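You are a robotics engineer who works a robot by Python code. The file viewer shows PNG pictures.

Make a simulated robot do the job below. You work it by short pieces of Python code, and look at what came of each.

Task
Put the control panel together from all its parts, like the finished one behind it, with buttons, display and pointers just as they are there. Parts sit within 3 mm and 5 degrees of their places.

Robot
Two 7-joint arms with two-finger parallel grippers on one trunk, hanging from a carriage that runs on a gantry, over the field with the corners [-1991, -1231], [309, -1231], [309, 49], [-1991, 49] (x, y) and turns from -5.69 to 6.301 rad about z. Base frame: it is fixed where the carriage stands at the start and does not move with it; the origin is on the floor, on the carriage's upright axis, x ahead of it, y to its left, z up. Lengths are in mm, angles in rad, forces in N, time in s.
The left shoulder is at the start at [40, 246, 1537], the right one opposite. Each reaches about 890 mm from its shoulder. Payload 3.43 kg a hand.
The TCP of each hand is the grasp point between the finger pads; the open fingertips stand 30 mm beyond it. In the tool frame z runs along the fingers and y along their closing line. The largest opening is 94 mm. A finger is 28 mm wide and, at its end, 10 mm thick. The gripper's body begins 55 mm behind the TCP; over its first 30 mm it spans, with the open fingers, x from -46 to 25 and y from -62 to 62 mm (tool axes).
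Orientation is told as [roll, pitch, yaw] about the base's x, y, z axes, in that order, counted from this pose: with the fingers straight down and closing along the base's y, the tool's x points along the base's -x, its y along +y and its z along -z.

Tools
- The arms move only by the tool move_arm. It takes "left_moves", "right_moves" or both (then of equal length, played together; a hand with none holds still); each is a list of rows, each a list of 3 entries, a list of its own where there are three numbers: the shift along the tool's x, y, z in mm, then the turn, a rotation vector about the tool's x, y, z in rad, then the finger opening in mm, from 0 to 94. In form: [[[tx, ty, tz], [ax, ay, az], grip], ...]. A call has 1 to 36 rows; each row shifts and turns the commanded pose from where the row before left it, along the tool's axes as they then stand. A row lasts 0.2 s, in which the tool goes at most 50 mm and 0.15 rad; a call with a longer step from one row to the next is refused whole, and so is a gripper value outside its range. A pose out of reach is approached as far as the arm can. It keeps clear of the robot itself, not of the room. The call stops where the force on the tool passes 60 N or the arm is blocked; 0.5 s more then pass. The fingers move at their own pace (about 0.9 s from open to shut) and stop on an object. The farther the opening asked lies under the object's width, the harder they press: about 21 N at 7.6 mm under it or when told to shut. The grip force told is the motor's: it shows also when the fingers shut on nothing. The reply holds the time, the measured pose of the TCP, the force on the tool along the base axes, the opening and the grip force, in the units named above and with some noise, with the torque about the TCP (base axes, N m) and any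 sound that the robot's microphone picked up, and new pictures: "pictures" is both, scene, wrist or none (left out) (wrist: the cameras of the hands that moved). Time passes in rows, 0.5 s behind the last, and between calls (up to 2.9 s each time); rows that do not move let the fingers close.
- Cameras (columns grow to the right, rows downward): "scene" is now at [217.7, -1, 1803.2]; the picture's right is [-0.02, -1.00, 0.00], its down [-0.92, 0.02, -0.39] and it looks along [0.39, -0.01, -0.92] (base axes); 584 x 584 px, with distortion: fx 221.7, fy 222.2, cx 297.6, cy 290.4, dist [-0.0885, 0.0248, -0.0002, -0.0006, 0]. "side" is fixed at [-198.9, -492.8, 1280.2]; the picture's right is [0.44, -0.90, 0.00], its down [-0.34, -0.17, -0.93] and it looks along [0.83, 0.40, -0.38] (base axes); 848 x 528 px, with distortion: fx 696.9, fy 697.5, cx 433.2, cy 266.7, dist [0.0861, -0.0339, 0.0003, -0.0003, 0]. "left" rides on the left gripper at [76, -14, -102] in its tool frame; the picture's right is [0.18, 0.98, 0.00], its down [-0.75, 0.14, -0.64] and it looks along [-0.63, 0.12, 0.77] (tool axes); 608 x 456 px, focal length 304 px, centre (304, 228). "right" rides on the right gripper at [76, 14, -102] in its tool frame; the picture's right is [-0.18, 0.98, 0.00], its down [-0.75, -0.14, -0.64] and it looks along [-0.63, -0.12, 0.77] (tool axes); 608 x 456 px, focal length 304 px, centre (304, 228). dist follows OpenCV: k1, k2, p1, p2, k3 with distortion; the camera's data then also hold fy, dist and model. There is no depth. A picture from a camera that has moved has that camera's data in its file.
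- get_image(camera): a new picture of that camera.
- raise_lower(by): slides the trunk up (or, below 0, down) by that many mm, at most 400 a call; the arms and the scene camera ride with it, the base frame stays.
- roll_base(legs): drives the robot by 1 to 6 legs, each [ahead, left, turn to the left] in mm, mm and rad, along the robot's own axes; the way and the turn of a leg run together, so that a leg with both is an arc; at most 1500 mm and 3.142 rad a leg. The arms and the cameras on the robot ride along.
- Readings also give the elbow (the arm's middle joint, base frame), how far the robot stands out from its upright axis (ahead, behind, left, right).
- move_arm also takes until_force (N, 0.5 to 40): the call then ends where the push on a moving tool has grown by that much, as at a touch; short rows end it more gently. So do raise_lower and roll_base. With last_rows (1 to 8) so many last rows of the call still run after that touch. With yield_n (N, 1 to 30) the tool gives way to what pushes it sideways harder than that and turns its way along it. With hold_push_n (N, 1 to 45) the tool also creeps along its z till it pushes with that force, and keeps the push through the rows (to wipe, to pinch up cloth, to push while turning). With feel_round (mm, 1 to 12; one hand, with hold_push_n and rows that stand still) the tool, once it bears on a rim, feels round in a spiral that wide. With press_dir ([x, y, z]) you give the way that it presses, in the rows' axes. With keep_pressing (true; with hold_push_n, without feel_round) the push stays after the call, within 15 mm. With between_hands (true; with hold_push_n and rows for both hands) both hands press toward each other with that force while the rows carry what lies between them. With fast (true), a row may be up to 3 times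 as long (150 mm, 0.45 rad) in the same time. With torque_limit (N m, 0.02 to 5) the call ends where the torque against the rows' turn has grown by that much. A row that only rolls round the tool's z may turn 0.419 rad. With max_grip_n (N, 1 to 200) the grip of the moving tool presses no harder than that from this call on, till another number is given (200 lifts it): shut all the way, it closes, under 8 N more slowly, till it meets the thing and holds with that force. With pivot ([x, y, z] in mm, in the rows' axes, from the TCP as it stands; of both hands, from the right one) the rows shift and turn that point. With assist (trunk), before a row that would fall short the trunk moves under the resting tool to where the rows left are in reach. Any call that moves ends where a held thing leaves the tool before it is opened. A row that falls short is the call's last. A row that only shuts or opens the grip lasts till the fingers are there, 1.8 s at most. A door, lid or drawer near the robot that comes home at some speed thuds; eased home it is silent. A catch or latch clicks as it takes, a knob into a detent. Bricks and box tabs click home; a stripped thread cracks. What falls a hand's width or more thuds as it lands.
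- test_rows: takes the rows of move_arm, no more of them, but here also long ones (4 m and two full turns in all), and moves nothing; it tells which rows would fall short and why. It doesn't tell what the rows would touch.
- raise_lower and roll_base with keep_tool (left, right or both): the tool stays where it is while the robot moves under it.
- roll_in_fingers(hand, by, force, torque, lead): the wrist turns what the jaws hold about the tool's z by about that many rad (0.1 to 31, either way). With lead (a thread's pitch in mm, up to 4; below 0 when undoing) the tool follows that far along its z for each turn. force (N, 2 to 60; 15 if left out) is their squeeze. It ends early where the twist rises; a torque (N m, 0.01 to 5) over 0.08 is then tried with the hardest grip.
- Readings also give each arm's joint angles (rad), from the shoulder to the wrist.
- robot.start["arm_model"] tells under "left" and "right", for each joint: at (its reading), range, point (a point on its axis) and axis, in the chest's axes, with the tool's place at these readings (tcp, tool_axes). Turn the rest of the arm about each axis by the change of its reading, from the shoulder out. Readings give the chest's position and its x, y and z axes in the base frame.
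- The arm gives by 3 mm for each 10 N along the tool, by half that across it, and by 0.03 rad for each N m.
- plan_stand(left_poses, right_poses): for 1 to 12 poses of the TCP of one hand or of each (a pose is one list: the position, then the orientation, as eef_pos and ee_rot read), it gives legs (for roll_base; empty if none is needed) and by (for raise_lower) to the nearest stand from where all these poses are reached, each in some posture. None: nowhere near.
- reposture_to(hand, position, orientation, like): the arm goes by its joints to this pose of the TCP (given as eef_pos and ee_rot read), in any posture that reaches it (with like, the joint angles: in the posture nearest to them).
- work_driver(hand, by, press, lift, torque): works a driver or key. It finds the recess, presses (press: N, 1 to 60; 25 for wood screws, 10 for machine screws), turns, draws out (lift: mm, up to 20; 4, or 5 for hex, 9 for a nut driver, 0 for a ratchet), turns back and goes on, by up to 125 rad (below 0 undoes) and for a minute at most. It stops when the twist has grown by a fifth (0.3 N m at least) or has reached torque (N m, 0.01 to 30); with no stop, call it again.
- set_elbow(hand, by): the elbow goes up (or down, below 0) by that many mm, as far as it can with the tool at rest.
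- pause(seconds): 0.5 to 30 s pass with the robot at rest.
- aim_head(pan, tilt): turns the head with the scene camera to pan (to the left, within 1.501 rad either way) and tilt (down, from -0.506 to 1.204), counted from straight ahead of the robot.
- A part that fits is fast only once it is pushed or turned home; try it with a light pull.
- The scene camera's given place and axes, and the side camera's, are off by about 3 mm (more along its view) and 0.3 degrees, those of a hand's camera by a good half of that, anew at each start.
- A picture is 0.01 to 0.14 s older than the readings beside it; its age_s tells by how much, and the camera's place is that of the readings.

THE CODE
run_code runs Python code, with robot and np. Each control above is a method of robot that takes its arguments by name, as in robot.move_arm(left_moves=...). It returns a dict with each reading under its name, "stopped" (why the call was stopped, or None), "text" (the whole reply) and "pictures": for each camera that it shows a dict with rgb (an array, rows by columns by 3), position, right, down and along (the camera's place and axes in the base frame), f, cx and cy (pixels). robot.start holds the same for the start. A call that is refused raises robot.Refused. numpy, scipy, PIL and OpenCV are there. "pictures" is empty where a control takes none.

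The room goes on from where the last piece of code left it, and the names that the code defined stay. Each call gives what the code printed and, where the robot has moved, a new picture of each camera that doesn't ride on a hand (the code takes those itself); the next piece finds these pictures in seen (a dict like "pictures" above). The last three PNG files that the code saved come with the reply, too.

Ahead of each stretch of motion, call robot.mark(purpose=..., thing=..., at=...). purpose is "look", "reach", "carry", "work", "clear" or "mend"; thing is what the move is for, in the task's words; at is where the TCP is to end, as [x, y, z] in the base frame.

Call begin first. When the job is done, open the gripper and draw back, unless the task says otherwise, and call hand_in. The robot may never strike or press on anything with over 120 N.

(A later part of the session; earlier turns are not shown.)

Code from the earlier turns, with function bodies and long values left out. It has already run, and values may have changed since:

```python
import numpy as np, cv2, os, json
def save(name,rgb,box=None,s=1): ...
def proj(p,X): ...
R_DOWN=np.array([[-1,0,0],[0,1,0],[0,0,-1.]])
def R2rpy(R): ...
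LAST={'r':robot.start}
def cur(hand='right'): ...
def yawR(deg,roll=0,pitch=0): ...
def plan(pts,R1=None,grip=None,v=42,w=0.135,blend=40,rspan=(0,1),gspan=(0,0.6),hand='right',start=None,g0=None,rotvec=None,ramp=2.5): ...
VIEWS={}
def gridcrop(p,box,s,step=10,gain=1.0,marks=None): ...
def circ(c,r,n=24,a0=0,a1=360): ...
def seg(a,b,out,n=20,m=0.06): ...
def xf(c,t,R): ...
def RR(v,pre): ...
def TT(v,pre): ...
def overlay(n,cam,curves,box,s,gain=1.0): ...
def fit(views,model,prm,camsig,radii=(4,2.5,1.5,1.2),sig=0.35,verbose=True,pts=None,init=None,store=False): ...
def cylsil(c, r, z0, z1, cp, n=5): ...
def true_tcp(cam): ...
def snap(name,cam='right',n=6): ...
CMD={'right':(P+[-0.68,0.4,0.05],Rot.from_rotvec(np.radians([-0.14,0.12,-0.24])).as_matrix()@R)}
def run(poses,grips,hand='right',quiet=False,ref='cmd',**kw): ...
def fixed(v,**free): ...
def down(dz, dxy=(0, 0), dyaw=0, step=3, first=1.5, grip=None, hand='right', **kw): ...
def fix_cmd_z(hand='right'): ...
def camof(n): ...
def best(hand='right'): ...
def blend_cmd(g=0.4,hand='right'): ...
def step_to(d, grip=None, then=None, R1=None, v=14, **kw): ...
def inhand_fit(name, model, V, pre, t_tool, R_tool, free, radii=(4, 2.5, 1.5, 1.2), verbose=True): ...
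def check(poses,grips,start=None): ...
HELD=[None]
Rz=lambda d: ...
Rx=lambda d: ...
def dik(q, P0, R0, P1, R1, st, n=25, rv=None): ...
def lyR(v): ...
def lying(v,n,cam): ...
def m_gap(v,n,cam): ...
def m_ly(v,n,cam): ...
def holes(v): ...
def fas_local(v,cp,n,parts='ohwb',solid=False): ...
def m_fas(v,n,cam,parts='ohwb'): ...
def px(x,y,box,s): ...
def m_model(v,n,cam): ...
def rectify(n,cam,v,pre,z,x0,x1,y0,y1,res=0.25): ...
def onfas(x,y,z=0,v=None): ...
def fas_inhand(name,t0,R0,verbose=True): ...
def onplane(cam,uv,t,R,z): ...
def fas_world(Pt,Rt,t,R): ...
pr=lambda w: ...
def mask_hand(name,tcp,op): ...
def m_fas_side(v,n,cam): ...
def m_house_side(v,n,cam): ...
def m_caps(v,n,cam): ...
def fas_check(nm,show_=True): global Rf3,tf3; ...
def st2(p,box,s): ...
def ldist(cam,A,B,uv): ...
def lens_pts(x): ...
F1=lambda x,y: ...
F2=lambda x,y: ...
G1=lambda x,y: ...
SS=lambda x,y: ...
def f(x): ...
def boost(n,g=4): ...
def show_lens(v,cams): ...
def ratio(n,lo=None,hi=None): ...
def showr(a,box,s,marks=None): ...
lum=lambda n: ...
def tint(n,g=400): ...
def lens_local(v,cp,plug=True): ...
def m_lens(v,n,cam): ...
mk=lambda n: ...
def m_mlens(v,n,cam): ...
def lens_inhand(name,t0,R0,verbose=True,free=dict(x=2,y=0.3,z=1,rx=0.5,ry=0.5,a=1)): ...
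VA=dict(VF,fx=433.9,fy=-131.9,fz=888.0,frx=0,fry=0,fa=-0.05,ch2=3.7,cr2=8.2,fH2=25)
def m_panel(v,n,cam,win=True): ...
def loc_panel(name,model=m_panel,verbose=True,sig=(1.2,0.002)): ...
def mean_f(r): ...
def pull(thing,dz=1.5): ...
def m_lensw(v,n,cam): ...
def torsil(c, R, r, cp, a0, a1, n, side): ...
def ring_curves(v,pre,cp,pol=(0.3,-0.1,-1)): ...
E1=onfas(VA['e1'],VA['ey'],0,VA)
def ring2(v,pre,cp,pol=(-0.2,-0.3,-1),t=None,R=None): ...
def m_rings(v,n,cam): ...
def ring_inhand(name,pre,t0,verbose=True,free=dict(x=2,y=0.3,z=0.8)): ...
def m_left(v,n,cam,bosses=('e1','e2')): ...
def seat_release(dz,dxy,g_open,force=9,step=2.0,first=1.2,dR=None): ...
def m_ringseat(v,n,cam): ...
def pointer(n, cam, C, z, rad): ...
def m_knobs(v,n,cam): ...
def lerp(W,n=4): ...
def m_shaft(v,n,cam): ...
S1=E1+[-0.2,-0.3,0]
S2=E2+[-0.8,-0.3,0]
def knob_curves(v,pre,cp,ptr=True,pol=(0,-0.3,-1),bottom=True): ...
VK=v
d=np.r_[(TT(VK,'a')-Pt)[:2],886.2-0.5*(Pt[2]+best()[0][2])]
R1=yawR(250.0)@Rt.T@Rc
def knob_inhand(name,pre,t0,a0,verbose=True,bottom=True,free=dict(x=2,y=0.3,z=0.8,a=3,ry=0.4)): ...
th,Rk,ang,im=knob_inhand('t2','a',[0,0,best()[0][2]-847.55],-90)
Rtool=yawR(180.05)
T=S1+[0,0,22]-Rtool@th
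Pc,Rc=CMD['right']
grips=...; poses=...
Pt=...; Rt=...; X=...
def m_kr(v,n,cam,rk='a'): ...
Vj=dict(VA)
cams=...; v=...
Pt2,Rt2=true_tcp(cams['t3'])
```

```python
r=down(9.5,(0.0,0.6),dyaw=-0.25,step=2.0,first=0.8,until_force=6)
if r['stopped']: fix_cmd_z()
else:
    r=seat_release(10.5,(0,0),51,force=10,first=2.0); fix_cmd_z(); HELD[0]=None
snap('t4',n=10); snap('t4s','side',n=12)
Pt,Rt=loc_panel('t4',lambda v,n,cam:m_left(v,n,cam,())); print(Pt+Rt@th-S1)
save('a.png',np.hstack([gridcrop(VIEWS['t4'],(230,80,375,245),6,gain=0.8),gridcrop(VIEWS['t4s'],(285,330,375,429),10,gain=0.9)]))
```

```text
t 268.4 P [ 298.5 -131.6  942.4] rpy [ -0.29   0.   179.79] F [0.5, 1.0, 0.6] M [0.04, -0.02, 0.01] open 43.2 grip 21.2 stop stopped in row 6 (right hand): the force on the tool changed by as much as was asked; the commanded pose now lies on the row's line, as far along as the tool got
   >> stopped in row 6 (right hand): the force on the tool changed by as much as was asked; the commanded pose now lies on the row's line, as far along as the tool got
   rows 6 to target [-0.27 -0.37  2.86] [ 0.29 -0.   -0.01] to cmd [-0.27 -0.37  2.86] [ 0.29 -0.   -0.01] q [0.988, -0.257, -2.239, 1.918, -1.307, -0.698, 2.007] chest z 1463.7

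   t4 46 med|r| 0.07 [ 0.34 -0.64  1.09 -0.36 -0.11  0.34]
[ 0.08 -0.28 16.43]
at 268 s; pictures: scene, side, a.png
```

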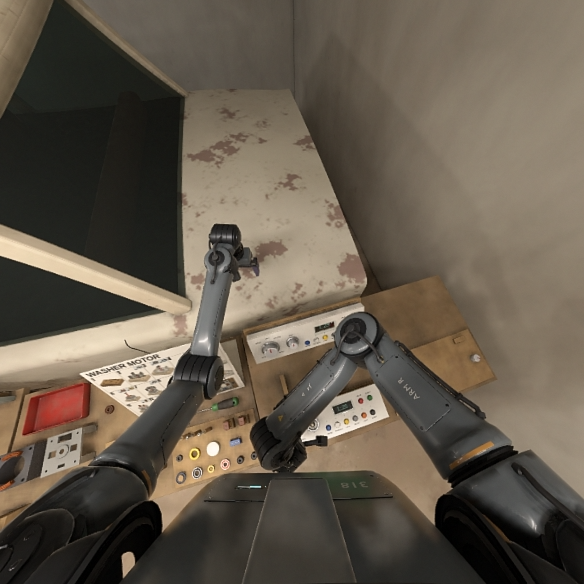

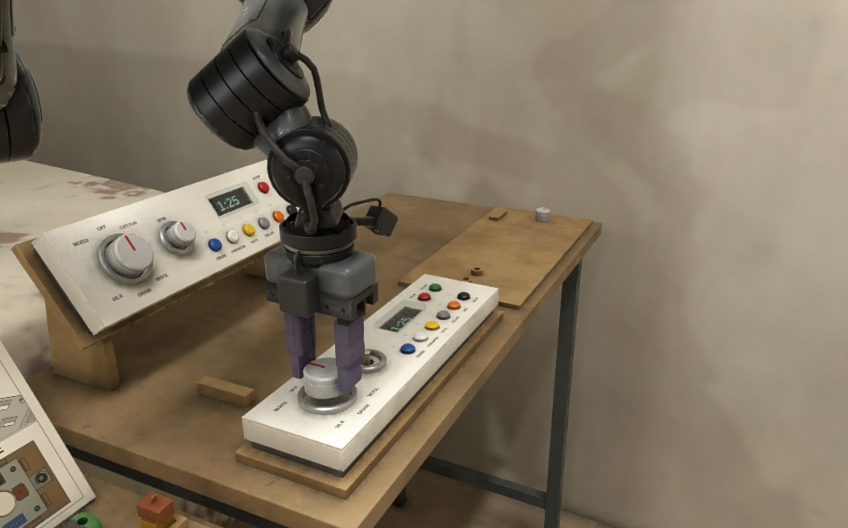

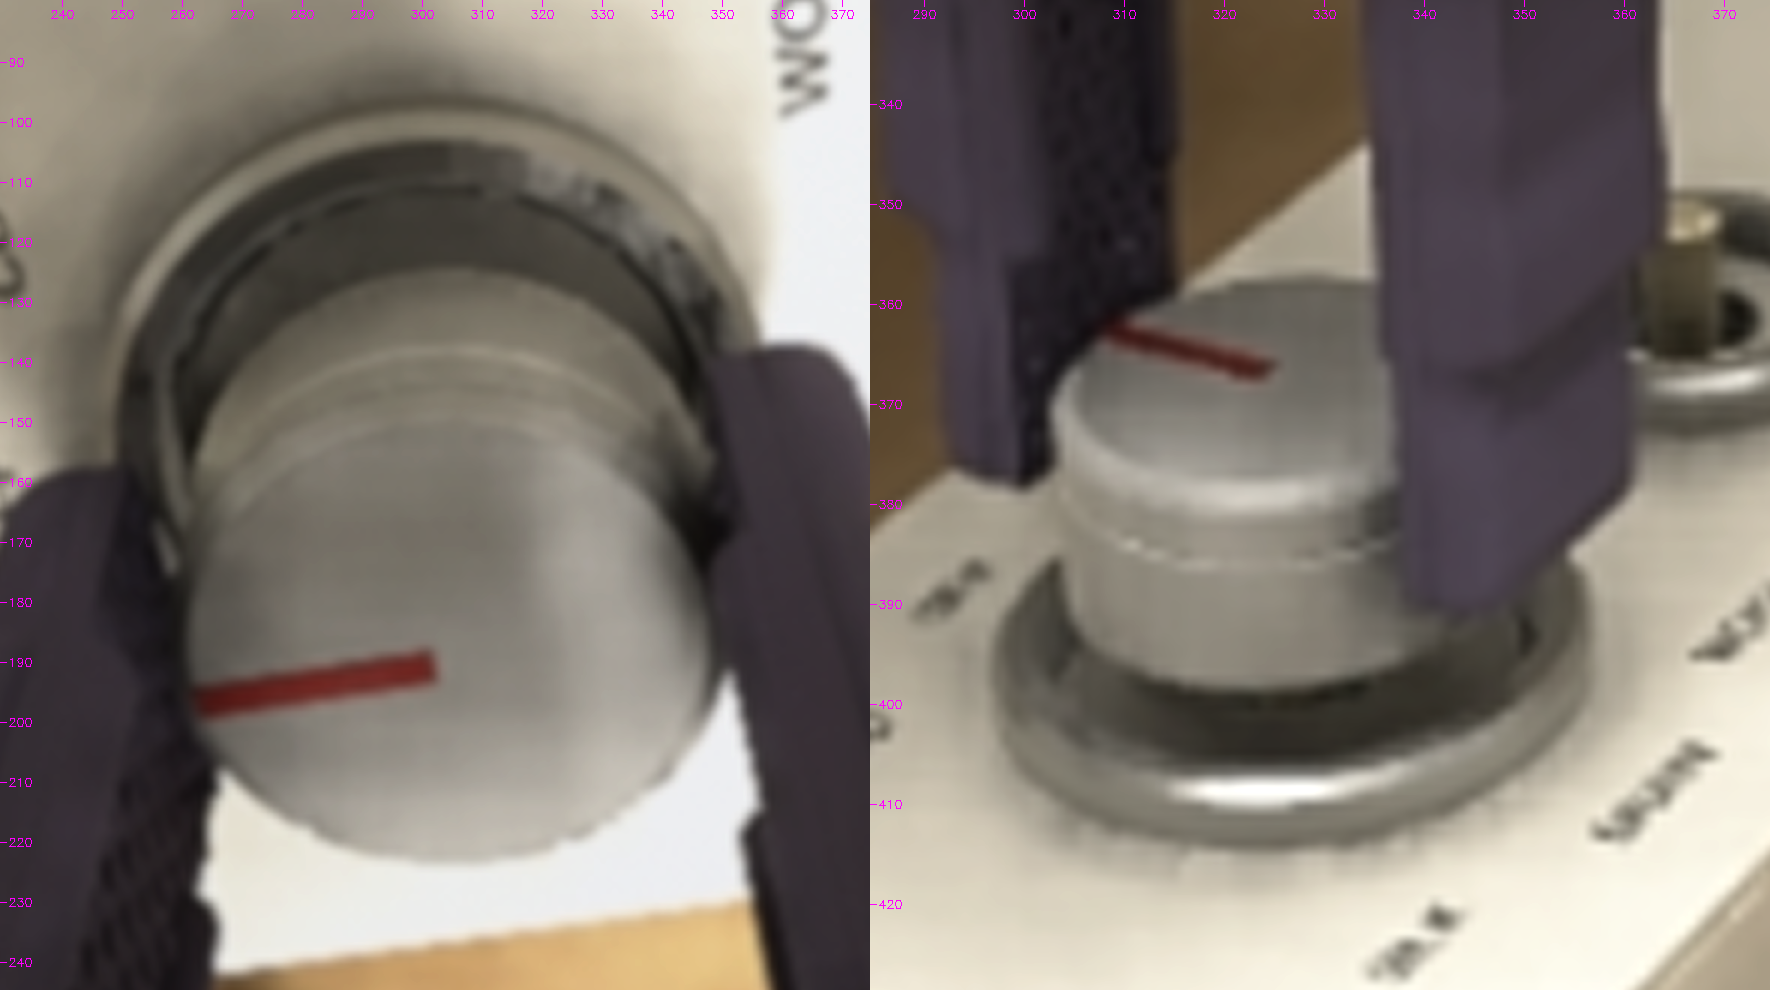

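```python
mask_hand('t4s',cur(),43.2); VIEWS['t4s']['mask'][352:404,299:335]=False
X=Pt+Rt@th; Vj.update(ux=X[0]-0.5,uy=X[1]+0.5,uz=X[2]-2)
v,cams,ds=fit(['t4','t4s'],m_kr,fixed(Vj,ux=2,uy=2,uz=2,ua=2,urb=0.3,urt=0.3,ax=0.3,ay=0.3,arb=0.3),{'t4':(1,0.002),'t4s':(0.8,0.0005)},radii=(3,2,1.5,1.2))
print(TT(v,'u')-S1); Pt2,Rt2=true_tcp(cams['t4']); print('in hand',Rt2.T@(TT(v,'u')-Pt2))
# side picture alone: knob axis against shaft axis, across the view
cam=camof('s4s')
def col_profile(n,row,u0,u1): 
    return VIEWS[n]['rgb'][row,u0:u1].astype(float).mean(-1).round(0).astype(int).tolist()
for row in(388,390,392): print('shaft',row,col_profile('s4s',row,320,335))
print(proj(cam,np.array([S1+[0,0,12],S1+[0,0,17],E1+[0,0,3.3]])))
print(LAST['r']['text'][:700])
save('a.png',np.hstack([overlay('t4',cams['t4'],m_kr(v,'t4',cams['t4']),(230,80,375,245),6,0.8),overlay('t4s',cams['t4s'],m_kr(v,'t4s',cams['t4s']),(285,330,375,429),10,0.9)]))
```

```text
urt=19.97(0.13)  urb=21.54(0.11)  ux=297.48(0.22)  uy=-131.80(0.16)  uz=902.16(0.23)  ua=91.38(0.72)  ax=298.91(0.20)  ay=-131.25(0.14)  arb=29.79(0.15)
   t4 122 med|r| 0.14 [ 0.09 -0.6   1.   -0.4  -0.42  0.46]
   t4s 111 med|r| 0.18 [-0.36  0.08  0.58  0.2  -0.04  0.02]
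[-0.87  0.09 14.16]
in hand [-1.16 -0.28 41.21]
shaft 388 [193, 180, 177, 149, 115, 111, 124, 127, 120, 118, 120, 152, 186, 187, 185]
shaft 390 [196, 194, 191, 168, 121, 111, 115, 120, 122, 121, 121, 149, 188, 191, 188]
shaft 392 [198, 202, 195, 165, 120, 110, 114, 116, 116, 117, 115, 104, 90, 121, 177]
[[326.84 388.73]
 [326.59 384.44]
 [327.13 395.97]]
time: 268.4
left_eef_pos: [279.3, 422.3, 1034.4]
left_ee_rot: [0.001, 0.002, 1.299]
left_ft_force: [1.0, 0.0, -0.3]
left_moment: [0.03, -0.03, -0.02]
left_opening: 94.1
left_grasp_force: 0.0
left_joint angles: [0.524, -0.047, -0.091, 1.236, 0.024, -1.763, 0.079]
left_elbow: [148.2, 85.1, 1182.5]
right_eef_pos: [298.5, -131.6, 942.4]
right_ee_rot: [-0.005, 0.0, 3.138]
right_ft_force: [0.5, 1.0, 0.6]
right_moment: [0.04, -0.02, 0.01]
right_opening: 43.2
right_grasp_force: 21.2
right_joint angles: [0.988, -0.257, -2.239, 1.918, -1.307, -0.698, 2.007]
right_elbow: [518.3, 50.2, 1267.6]
right joints allow a turn about the tool's z of: [1.047, -5.061]
trunk travel left (down, up): [-617.0, 164.0]
at 268 s; pictures: a.png
```

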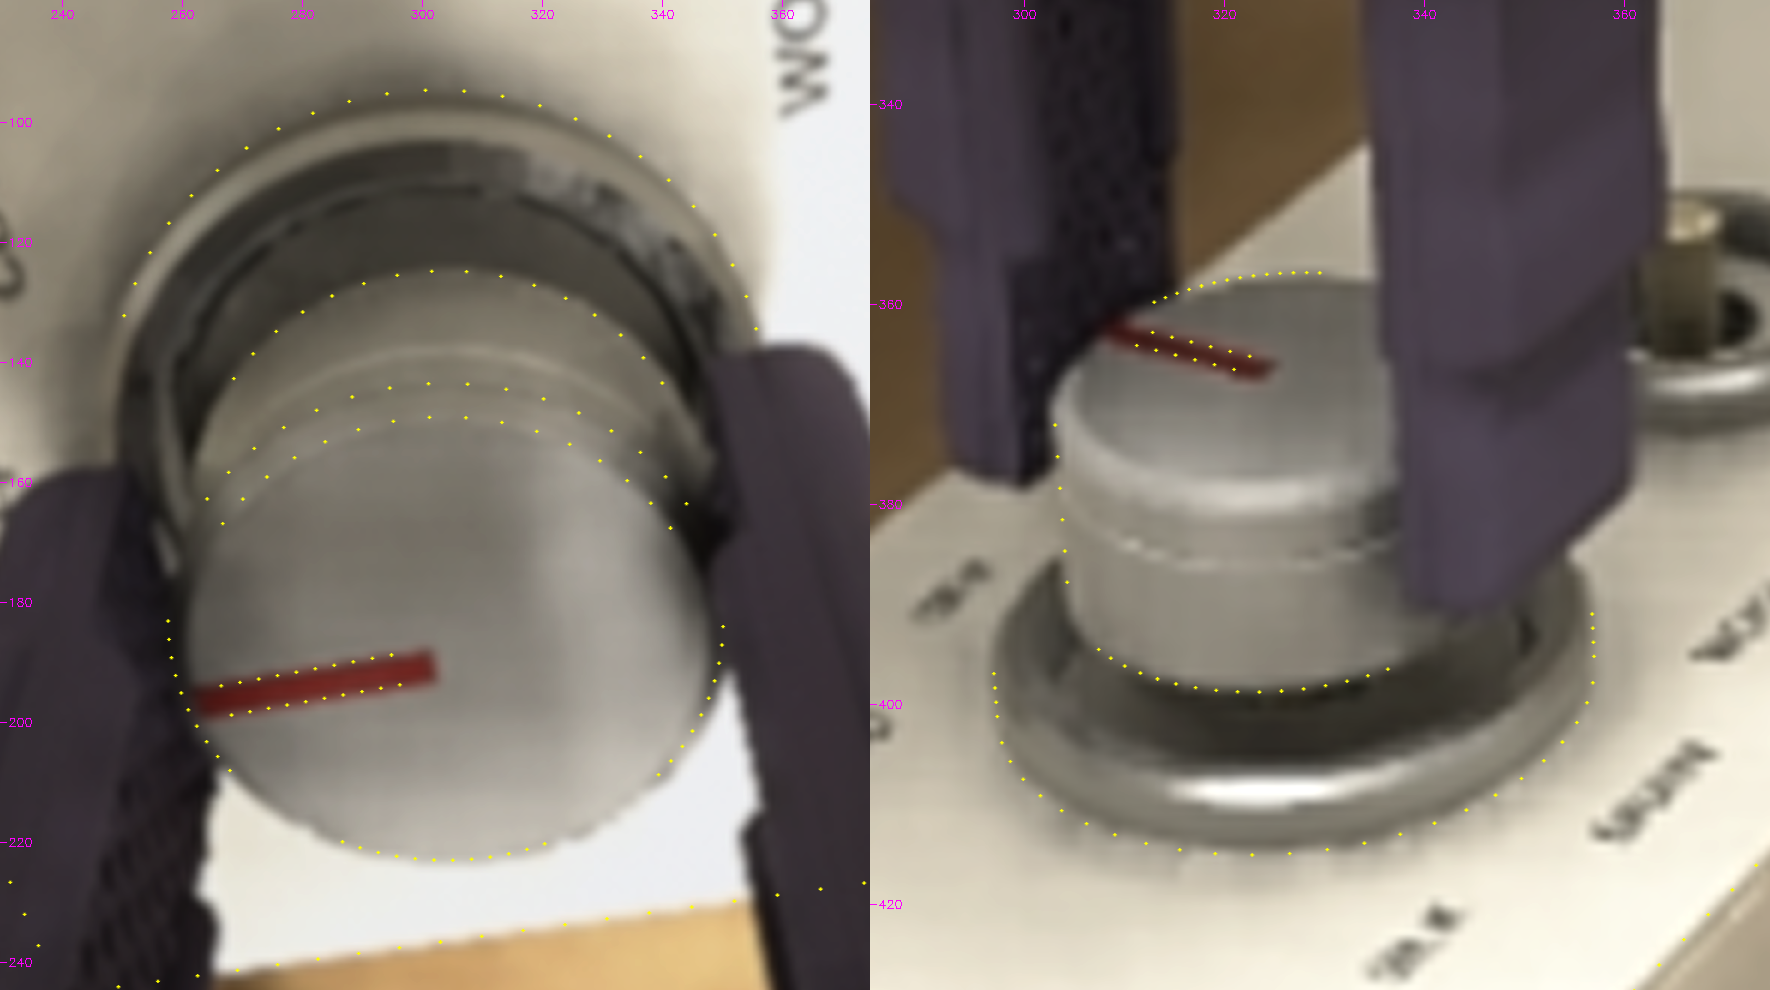

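```python
r=down(15.5,(0.8,0.1),step=1.8,first=0.3,until_force=12)
if r['stopped']: fix_cmd_z()
snap('t5',n=10); snap('t5s','side',n=12)
Pt,Rt=loc_panel('t5',lambda v,n,cam:m_left(v,n,cam,())); th2=np.array([-0.9,-0.2,40.6]); print(Pt+Rt@th2-S1)
save('a.png',np.hstack([gridcrop(VIEWS['t5'],(230,80,375,245),6,gain=0.8),gridcrop(VIEWS['t5s'],(285,330,375,429),10,gain=0.9)]))
```

```text
t 270.7 P [ 301.5 -131.6  931.4] rpy [ -0.4    0.17 179.85] F [3.7, 0.8, 10.3] M [0.07, -0.09, 0.01] open 43.2 grip 20.8 stop None
   >> heard: snap
   rows 10 to target [ 1.93 -0.47  4.5 ] [ 0.4  -0.17  0.05] to cmd [ 1.93 -0.47  4.5 ] [ 0.4  -0.17  0.05] q [0.97, -0.248, -2.26, 1.885, -1.272, -0.714, 1.965] chest z 1464.0

   t5 46 med|r| 0.06 [-0.95 -0.38  0.22 -0.38  0.73  0.35]
[1.32 0.31 3.07]
at 271 s; pictures: scene, side, a.png
```

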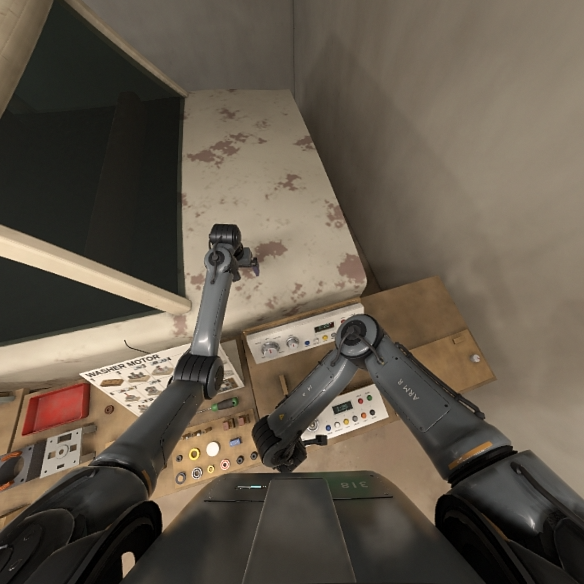

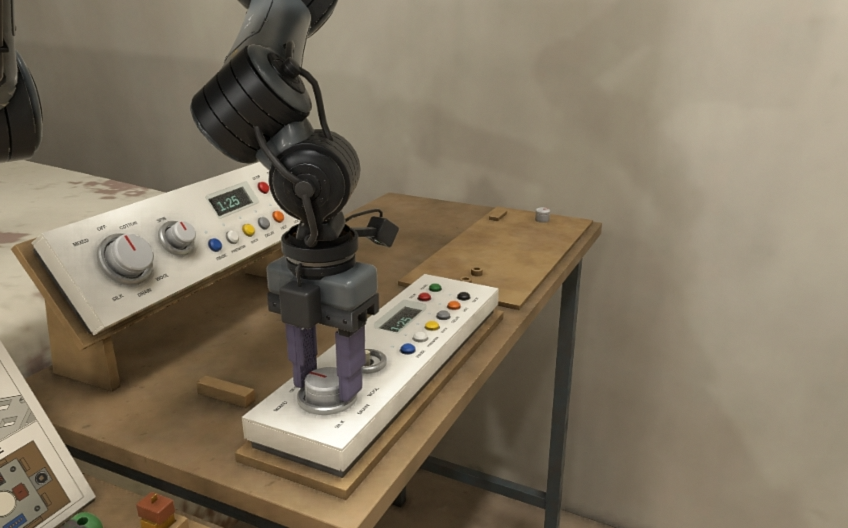

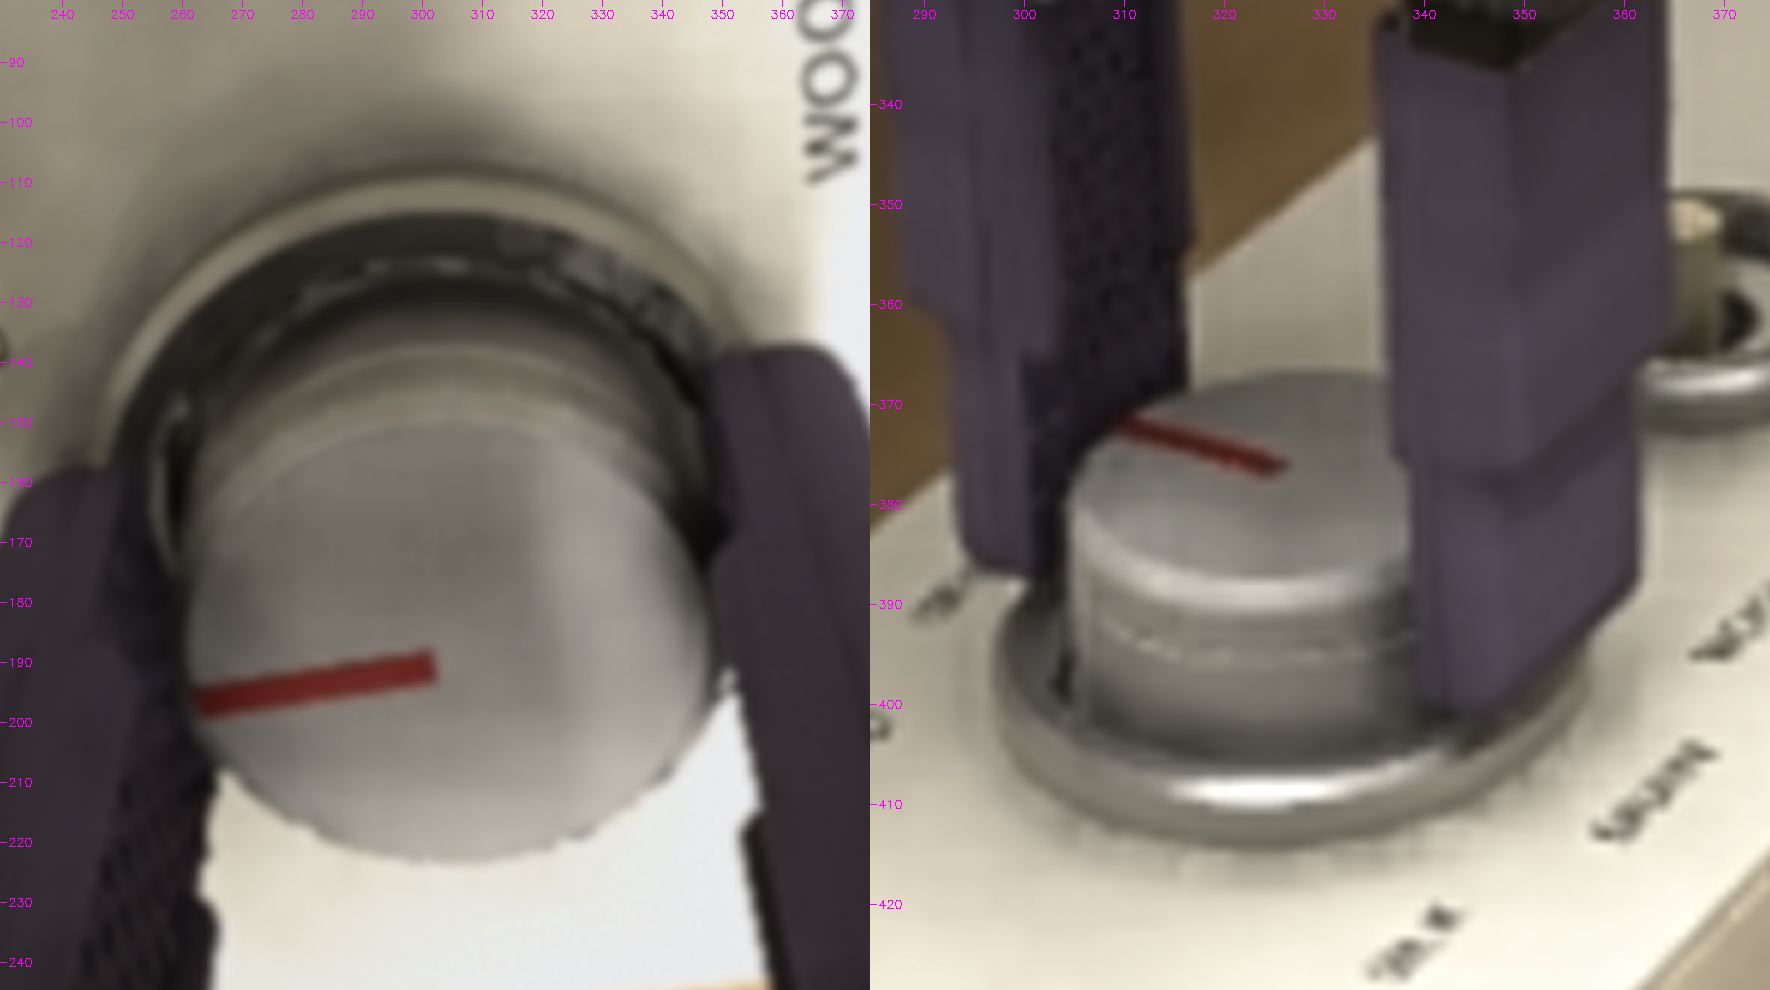

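```python
Pc,Rc=CMD['right']; robot.mark(purpose='clear',thing='large knob',at=cur()[0].round(1).tolist())
r=run([(Pc+[0.3,0,2.3],Rc)],[51]); HELD[0]=None
snap('t6',n=10); snap('t6s','side',n=12)
Pt,Rt=loc_panel('t6',lambda v,n,cam:m_left(v,n,cam,())); print(Pt)
print('pointer',pointer('t6',camof('t6'),S1,888+26.4,24),pointer('t6s',camof('t6s'),S1,888+26.4,24))
mask_hand('t5s',VIEWS['t5']['tcp'],43.2); VIEWS['t5s']['mask'][360:404,299:336]=False
def m_kr2(v,n,cam):
    o=m_kr(v,n,cam); return o[:1]+o[2:] if n.endswith('s') else o[:5]+o[6:]
Vj.update(ux=S1[0]+0.5,uy=S1[1],uz=891)
v,cams,ds=fit(['t5','t5s'],m_kr2,fixed(dict(Vj,urb=21.45,urt=19.93),ux=2,uy=2,uz=2,ua=2,ax=0.3,ay=0.3,arb=0.3),{'t5':(1,0.002),'t5s':(0.8,0.0005)},radii=(3,2,1.5,1.2))
print(TT(v,'u')-S1); Pt2,Rt2=true_tcp(cams['t5']); print('in hand',Rt2.T@(TT(v,'u')-Pt2))
save('a.png',np.hstack([gridcrop(VIEWS['t6'],(230,80,375,245),6,gain=0.8),gridcrop(VIEWS['t6s'],(285,330,375,429),10,gain=0.9)]))
```

```text
t 271.6 P [ 298.9 -132.3  931.2] rpy [ -0.06  -0.06 179.79] F [0.5, -0.7, 0.4] M [0.02, 0.01, 0.03] open 51.2 grip 0.0 stop None
   rows 1 to target [-0.97 -1.17  2.  ] [ 0.06  0.06 -0.01] to cmd [-0.97 -1.17  2.  ] [ 0.06  0.06 -0.01] q [0.97, -0.244, -2.258, 1.883, -1.264, -0.707, 1.953] chest z 1463.7

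   t6 44 med|r| 0.08 [ 0.3  -0.46 -0.68 -0.39 -0.33  0.46]
[ 299.23 -132.83  930.49]
pointer (np.float64(89.99017494482113), array([ 299.47, -130.49]), array([ 299.47, -111.99])) (np.float64(88.62145110278936), array([ 297.81, -130.61]), array([ 298.5 , -111.85]))
ux=298.82(0.22)  uy=-131.62(0.16)  uz=890.11(0.24)  ua=90.95(0.62)  ax=298.93(0.21)  ay=-131.30(0.15)  arb=29.86(0.16)
   t5 107 med|r| 0.13 [-1.31 -0.31  0.21 -0.77 -0.16  0.39]
   t5s 90 med|r| 0.17 [-0.2   0.22  0.43  0.19 -0.02  0.03]
[0.47 0.26 2.11]
in hand [-1.52 -0.13 41.47]
at 272 s; pictures: scene, side, a.png
```

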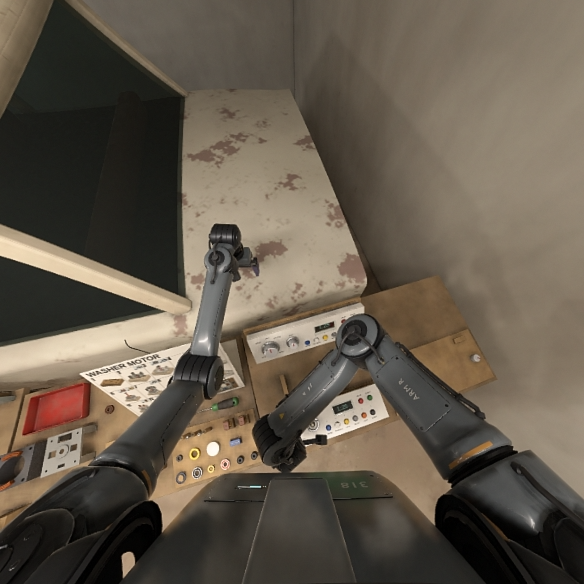

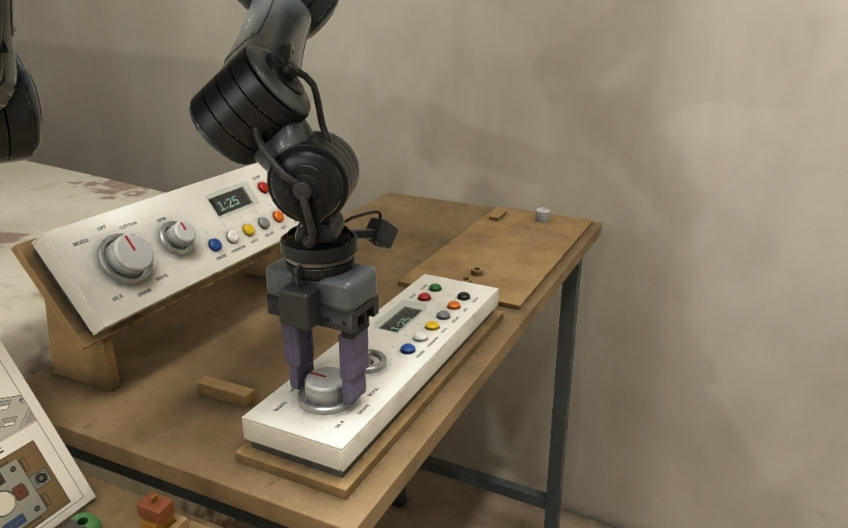

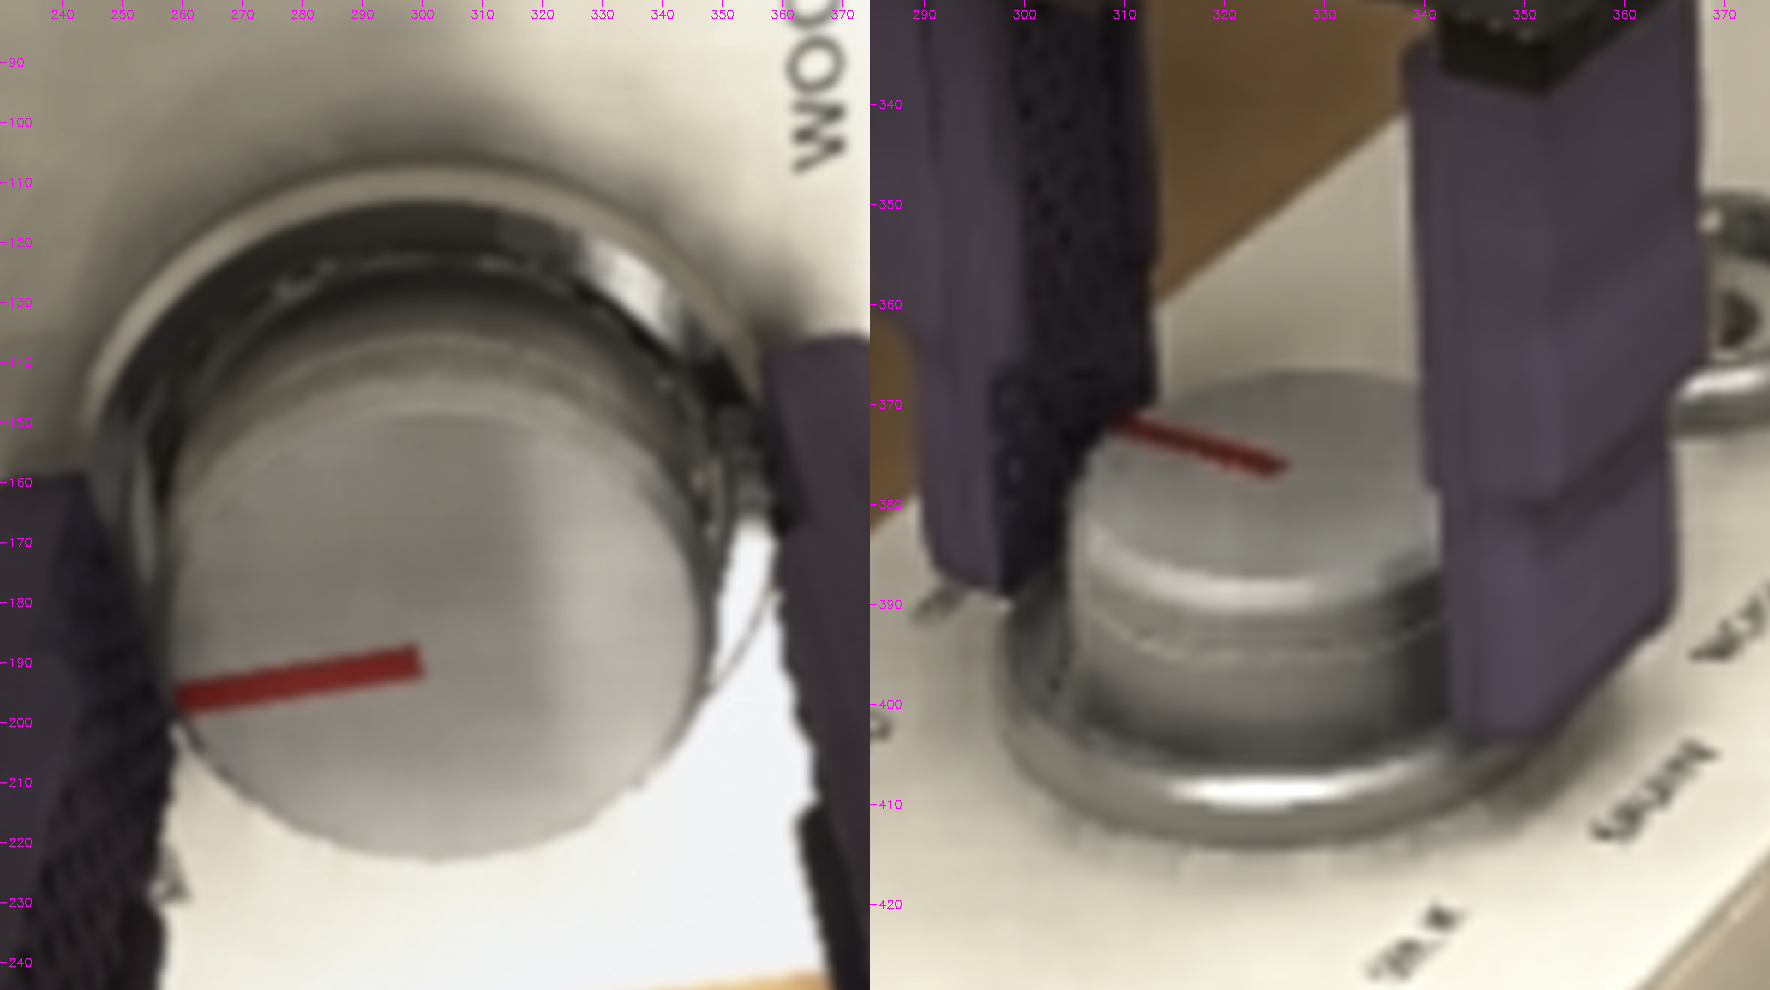

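```python
B=TT(VK,'b')[:2]; blend_cmd(0.5); Pc,Rc=CMD['right']
poses,grips=plan([(Pc[0],Pc[1],963),(680,-122,958),(B[0],B[1],945),(B[0],B[1],912)],yawR(49.5),38,start=CMD['right'],v=47,w=0.145,blend=14,gspan=(0.1,1),rspan=(0.06,0.97),ramp=3.5)
print([tuple(P.round(0).tolist())+(round(np.degrees(R2rpy(R))[2]),) for P,R in poses[:4]+poses[-3:]])
if check(poses,grips):
    robot.mark(purpose='reach',thing='small knob',at=[round(B[0],1),round(B[1],1),886])
    r=run(poses,grips); snap('u1',n=10); snap('u1s','side',n=12); snap('u1c','scene',n=8)
    KV={'a':[],'b':['u1','t1','k1','k3']}
    v,cams,ds=fit(KV['b'],m_knobs,fixed(dict(VK,ba=-40),bx=2,by=2,ba=1),{n:(0.8,0.002) for n in KV['b']},radii=(5,3,2,1.2)); VK=v
    Pt,Rt=true_tcp(cams['u1']); print(TT(v,'b')-Pt,best()[0],Pt,pointer('u1',cams['u1'],TT(v,'b'),847.55+v['kh'],16))
    save('a.png',np.hstack([gridcrop(VIEWS['u1'],(240,80,375,230),6),overlay('u1',cams['u1'],m_knobs(v,'u1',cams['u1']),(240,80,375,230),6,1.0)])); save('b.png',gridcrop(VIEWS['u1s'],(280,320,410,425),9,gain=0.8))
```

```text
[(300.0, -131.0, 939.0, 180), (304.0, -131.0, 960.0, 180), (339.0, -130.0, 962.0, 177), (384.0, -129.0, 962.0, 169), (1055.0, -118.0, 942.0, 51), (1059.0, -118.0, 921.0, 49), (1059.0, -118.0, 912.0, 49)]
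21 every row is in reach
t 276.1 P [1057.3 -117.3  912.2] rpy [-0.06 -0.29 49.56] F [-0.1, -0.1, 0.4] M [-0.01, 0.01, -0.01] open 38.0 grip 0.0 stop None
   rows 21 to target [-1.34  0.44  0.2 ] [ 0.18 -0.23  0.06] to cmd [-1.34  0.44  0.2 ] [ 0.18 -0.23  0.06] q [0.995, 1.3, -2.004, 1.021, -0.6, 0.314, 1.93] chest z 1463.9
bx=1058.67(0.42)  by=-117.69(0.42)  ba=-38.69(0.36)
   u1 80 med|r| 0.30 [ 0.65  0.25 -0.07 -0.35 -0.11  0.32]
   t1 94 med|r| 0.15 [-0.69 -1.15 -0.45 -0.1   0.91 -0.49]
   k1 99 med|r| 0.25 [ 0.24 -0.24  0.44 -0.57 -0.16 -0.22]
   k3 99 med|r| 0.21 [-0.21  1.13 -0.02  0.49  0.16 -0.78]
[  0.73  -0.62 -64.57] [1058.23 -116.38  912.63] [1057.95 -117.07  912.12] (np.float64(-40.59102485795269), array([1059.82, -118.54]), array([1067.44, -125.02]))
at 276 s; pictures: scene, side, a.png, b.png
```

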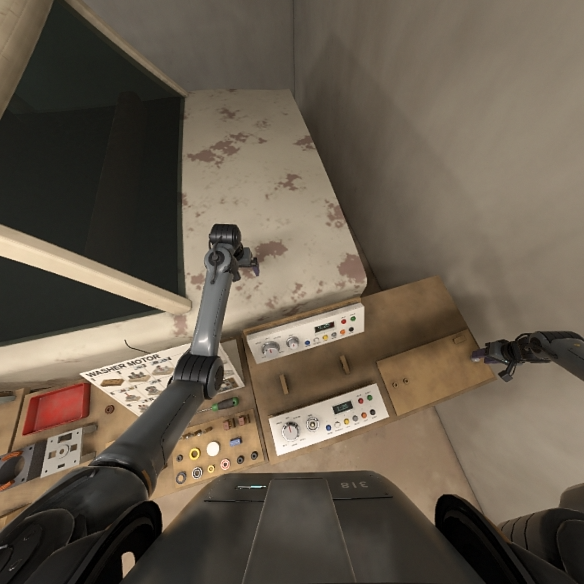

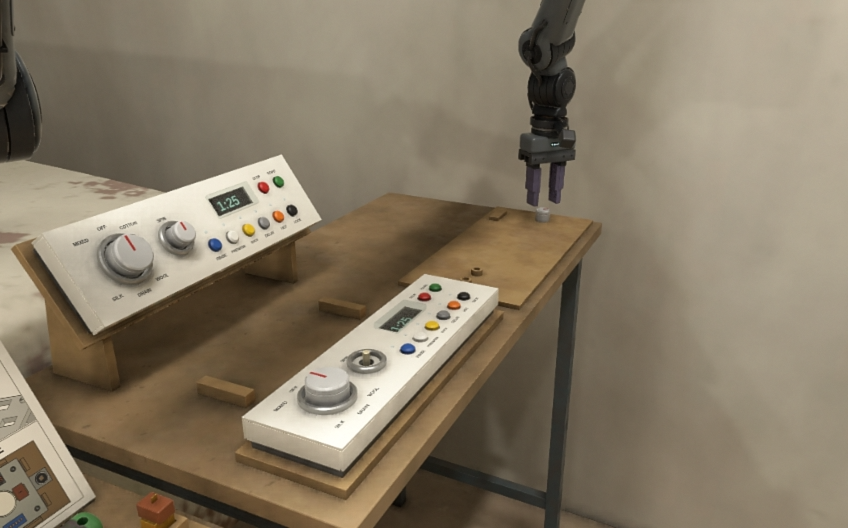

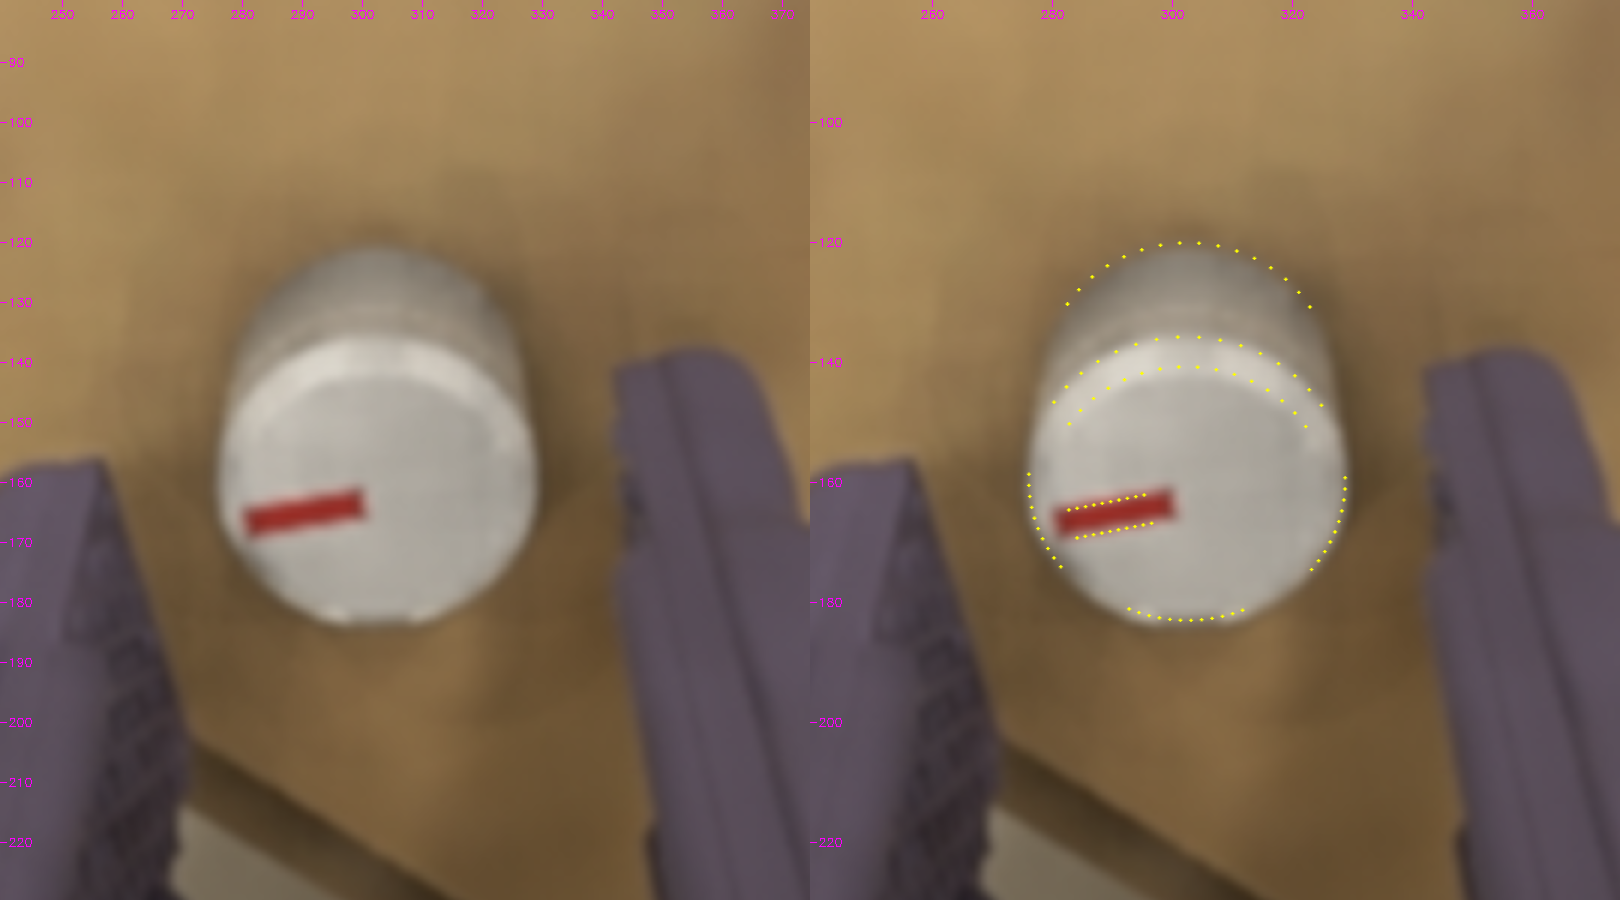

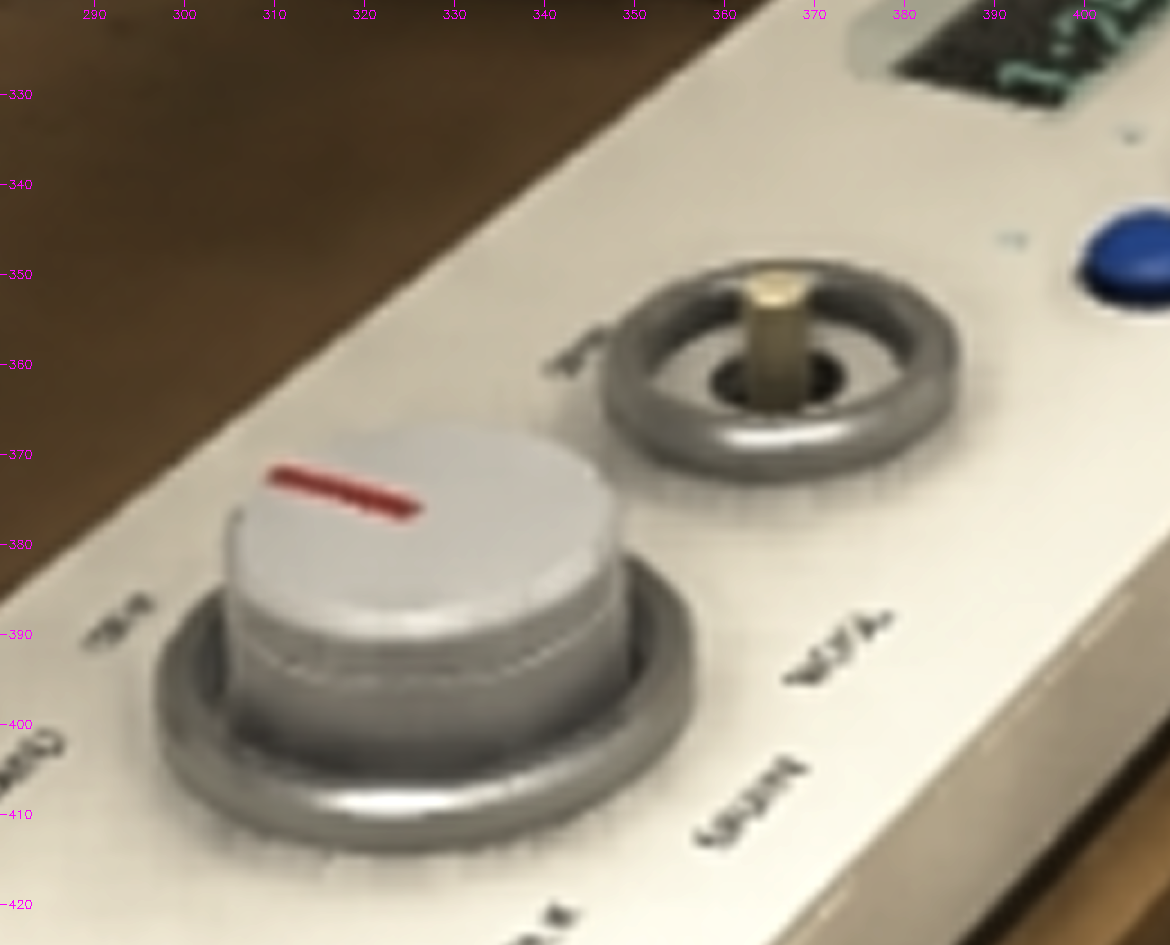

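```python
d=np.r_[(TT(VK,'b')-Pt)[:2],886.4-0.5*(Pt[2]+best()[0][2])]; Pc,Rc=CMD['right']; R1=yawR(49.4)@Rt.T@Rc; print(d)
r=step_to(d,R1=R1,v=9,then=0); HELD[0]='knob b'
snap('u2',n=10); z0=best()[0][2]-847.55
th,Rk,ang,im=knob_inhand('u2','b',[0,0,z0+0.9],-90,free=dict(x=2,y=0.3,z=0.25,a=3,ry=0.4)); print(th,ang,z0)
save('c.png',np.hstack([gridcrop(VIEWS['u2'],(240,110,375,245),6),im]))
if 26<r['right_opening']<28.5 and abs(th[0])<4 and abs(ang+90)<15:
    Rtool=yawR(89.95-ang); T=S2+[0.4,0.3,22.5]-Rtool@th; blend_cmd(0.4); Pc,Rc=CMD['right']
    poses,grips=plan([(Pc[0],Pc[1],945),(700,-124,964),(T[0],T[1],967),T],Rtool,0,start=CMD['right'],v=47,w=0.145,blend=14,rspan=(0.03,0.96),ramp=4.5)
    print([tuple((P+R@th).round(0).tolist()) for P,R in poses[:3]+poses[-6:]])
    if check(poses,grips):
        robot.mark(purpose='carry',thing='small knob',at=(T-[0,0,19.4]).round(1).tolist())
        r=run(poses,grips); snap('u3',n=10); snap('u3s','side',n=12)
        Pt,Rt=loc_panel('u3',lambda v,n,cam:m_left(v,n,cam,())); e=Pt+Rt@th-S2; print(e,np.degrees(R2rpy(Rt)),best()[0]+Rt@th-S2)
        cam=camof('u3'); X=Pt+Rt@th; V=dict(VK,ux=X[0],uy=X[1],uz=X[2],ua=90,urt=VK['brt'],urb=VK['brb'])
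        save('a.png',overlay('u3',cam,m_left(VA,'u3',cam,())+knob_curves(V,'u',cam['position']),(100,0,440,280),4,0.8))
        cam=camof('u3s'); save('b.png',overlay('u3s',cam,[(circ(X,13.8,30),0),(circ(X+[0,0,23],12,30),0)],(325,305,410,385),12,0.9))
```

```text
[  0.73  -0.62 -25.97]
t 278.2 P [1058.5 -116.9  886.6] rpy [-0.06  0.11 49.68] F [0.7, 0.3, 0.7] M [-0.01, 0.01, -0.02] open 27.3 grip 20.8 stop None
   rows 6 to target [-0.86  1.46  0.57] [ 0.04 -0.2   0.35] to cmd [-0.86  1.46  0.57] [ 0.04 -0.2   0.35] q [0.911, 1.218, -2.0, 0.911, -0.541, 0.363, 1.958] chest z 1463.8
ux=1.04(0.15)  uy=0.13(0.13)  uz=-39.87(0.23)  ury=0.01(0.32)  ua=-92.82(0.95)
   u2_t 66 med|r| 0.42 
[-1.04  0.13 39.87] -90.0003206349345 39.02614743772892
[(1060.0, -117.0, 853.0), (1060.0, -117.0, 870.0), (1059.0, -117.0, 897.0), (493.0, -129.0, 926.0), (449.0, -130.0, 926.0), (412.0, -131.0, 927.0), (385.0, -131.0, 927.0), (374.0, -132.0, 917.0), (373.0, -132.0, 910.0)]
21 every row is in reach
t 282.9 P [ 373.4 -131.   950. ] rpy [  0.     0.06 179.62] F [0.3, -0.4, 0.7] M [0.02, 0.0, 0.0] open 27.4 grip 20.8 stop None
   rows 21 to target [-0.87  0.53 -0.37] [-0.   -0.06 -0.33] to cmd [-0.87  0.53 -0.37] [-0.   -0.06 -0.33] q [1.072, -0.061, -2.29, 2.112, -1.243, -0.77, 1.962] chest z 1461.8

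   u3 52 med|r| 0.12 [ 0.29 -1.35  0.32 -0.65 -0.2   2.14]
[-0.14 -0.77 22.42] [  0.04   0.07 179.74] [ 0.86  1.39 21.99]
at 283 s; pictures: scene, side, c.png, a.png, b.png
```

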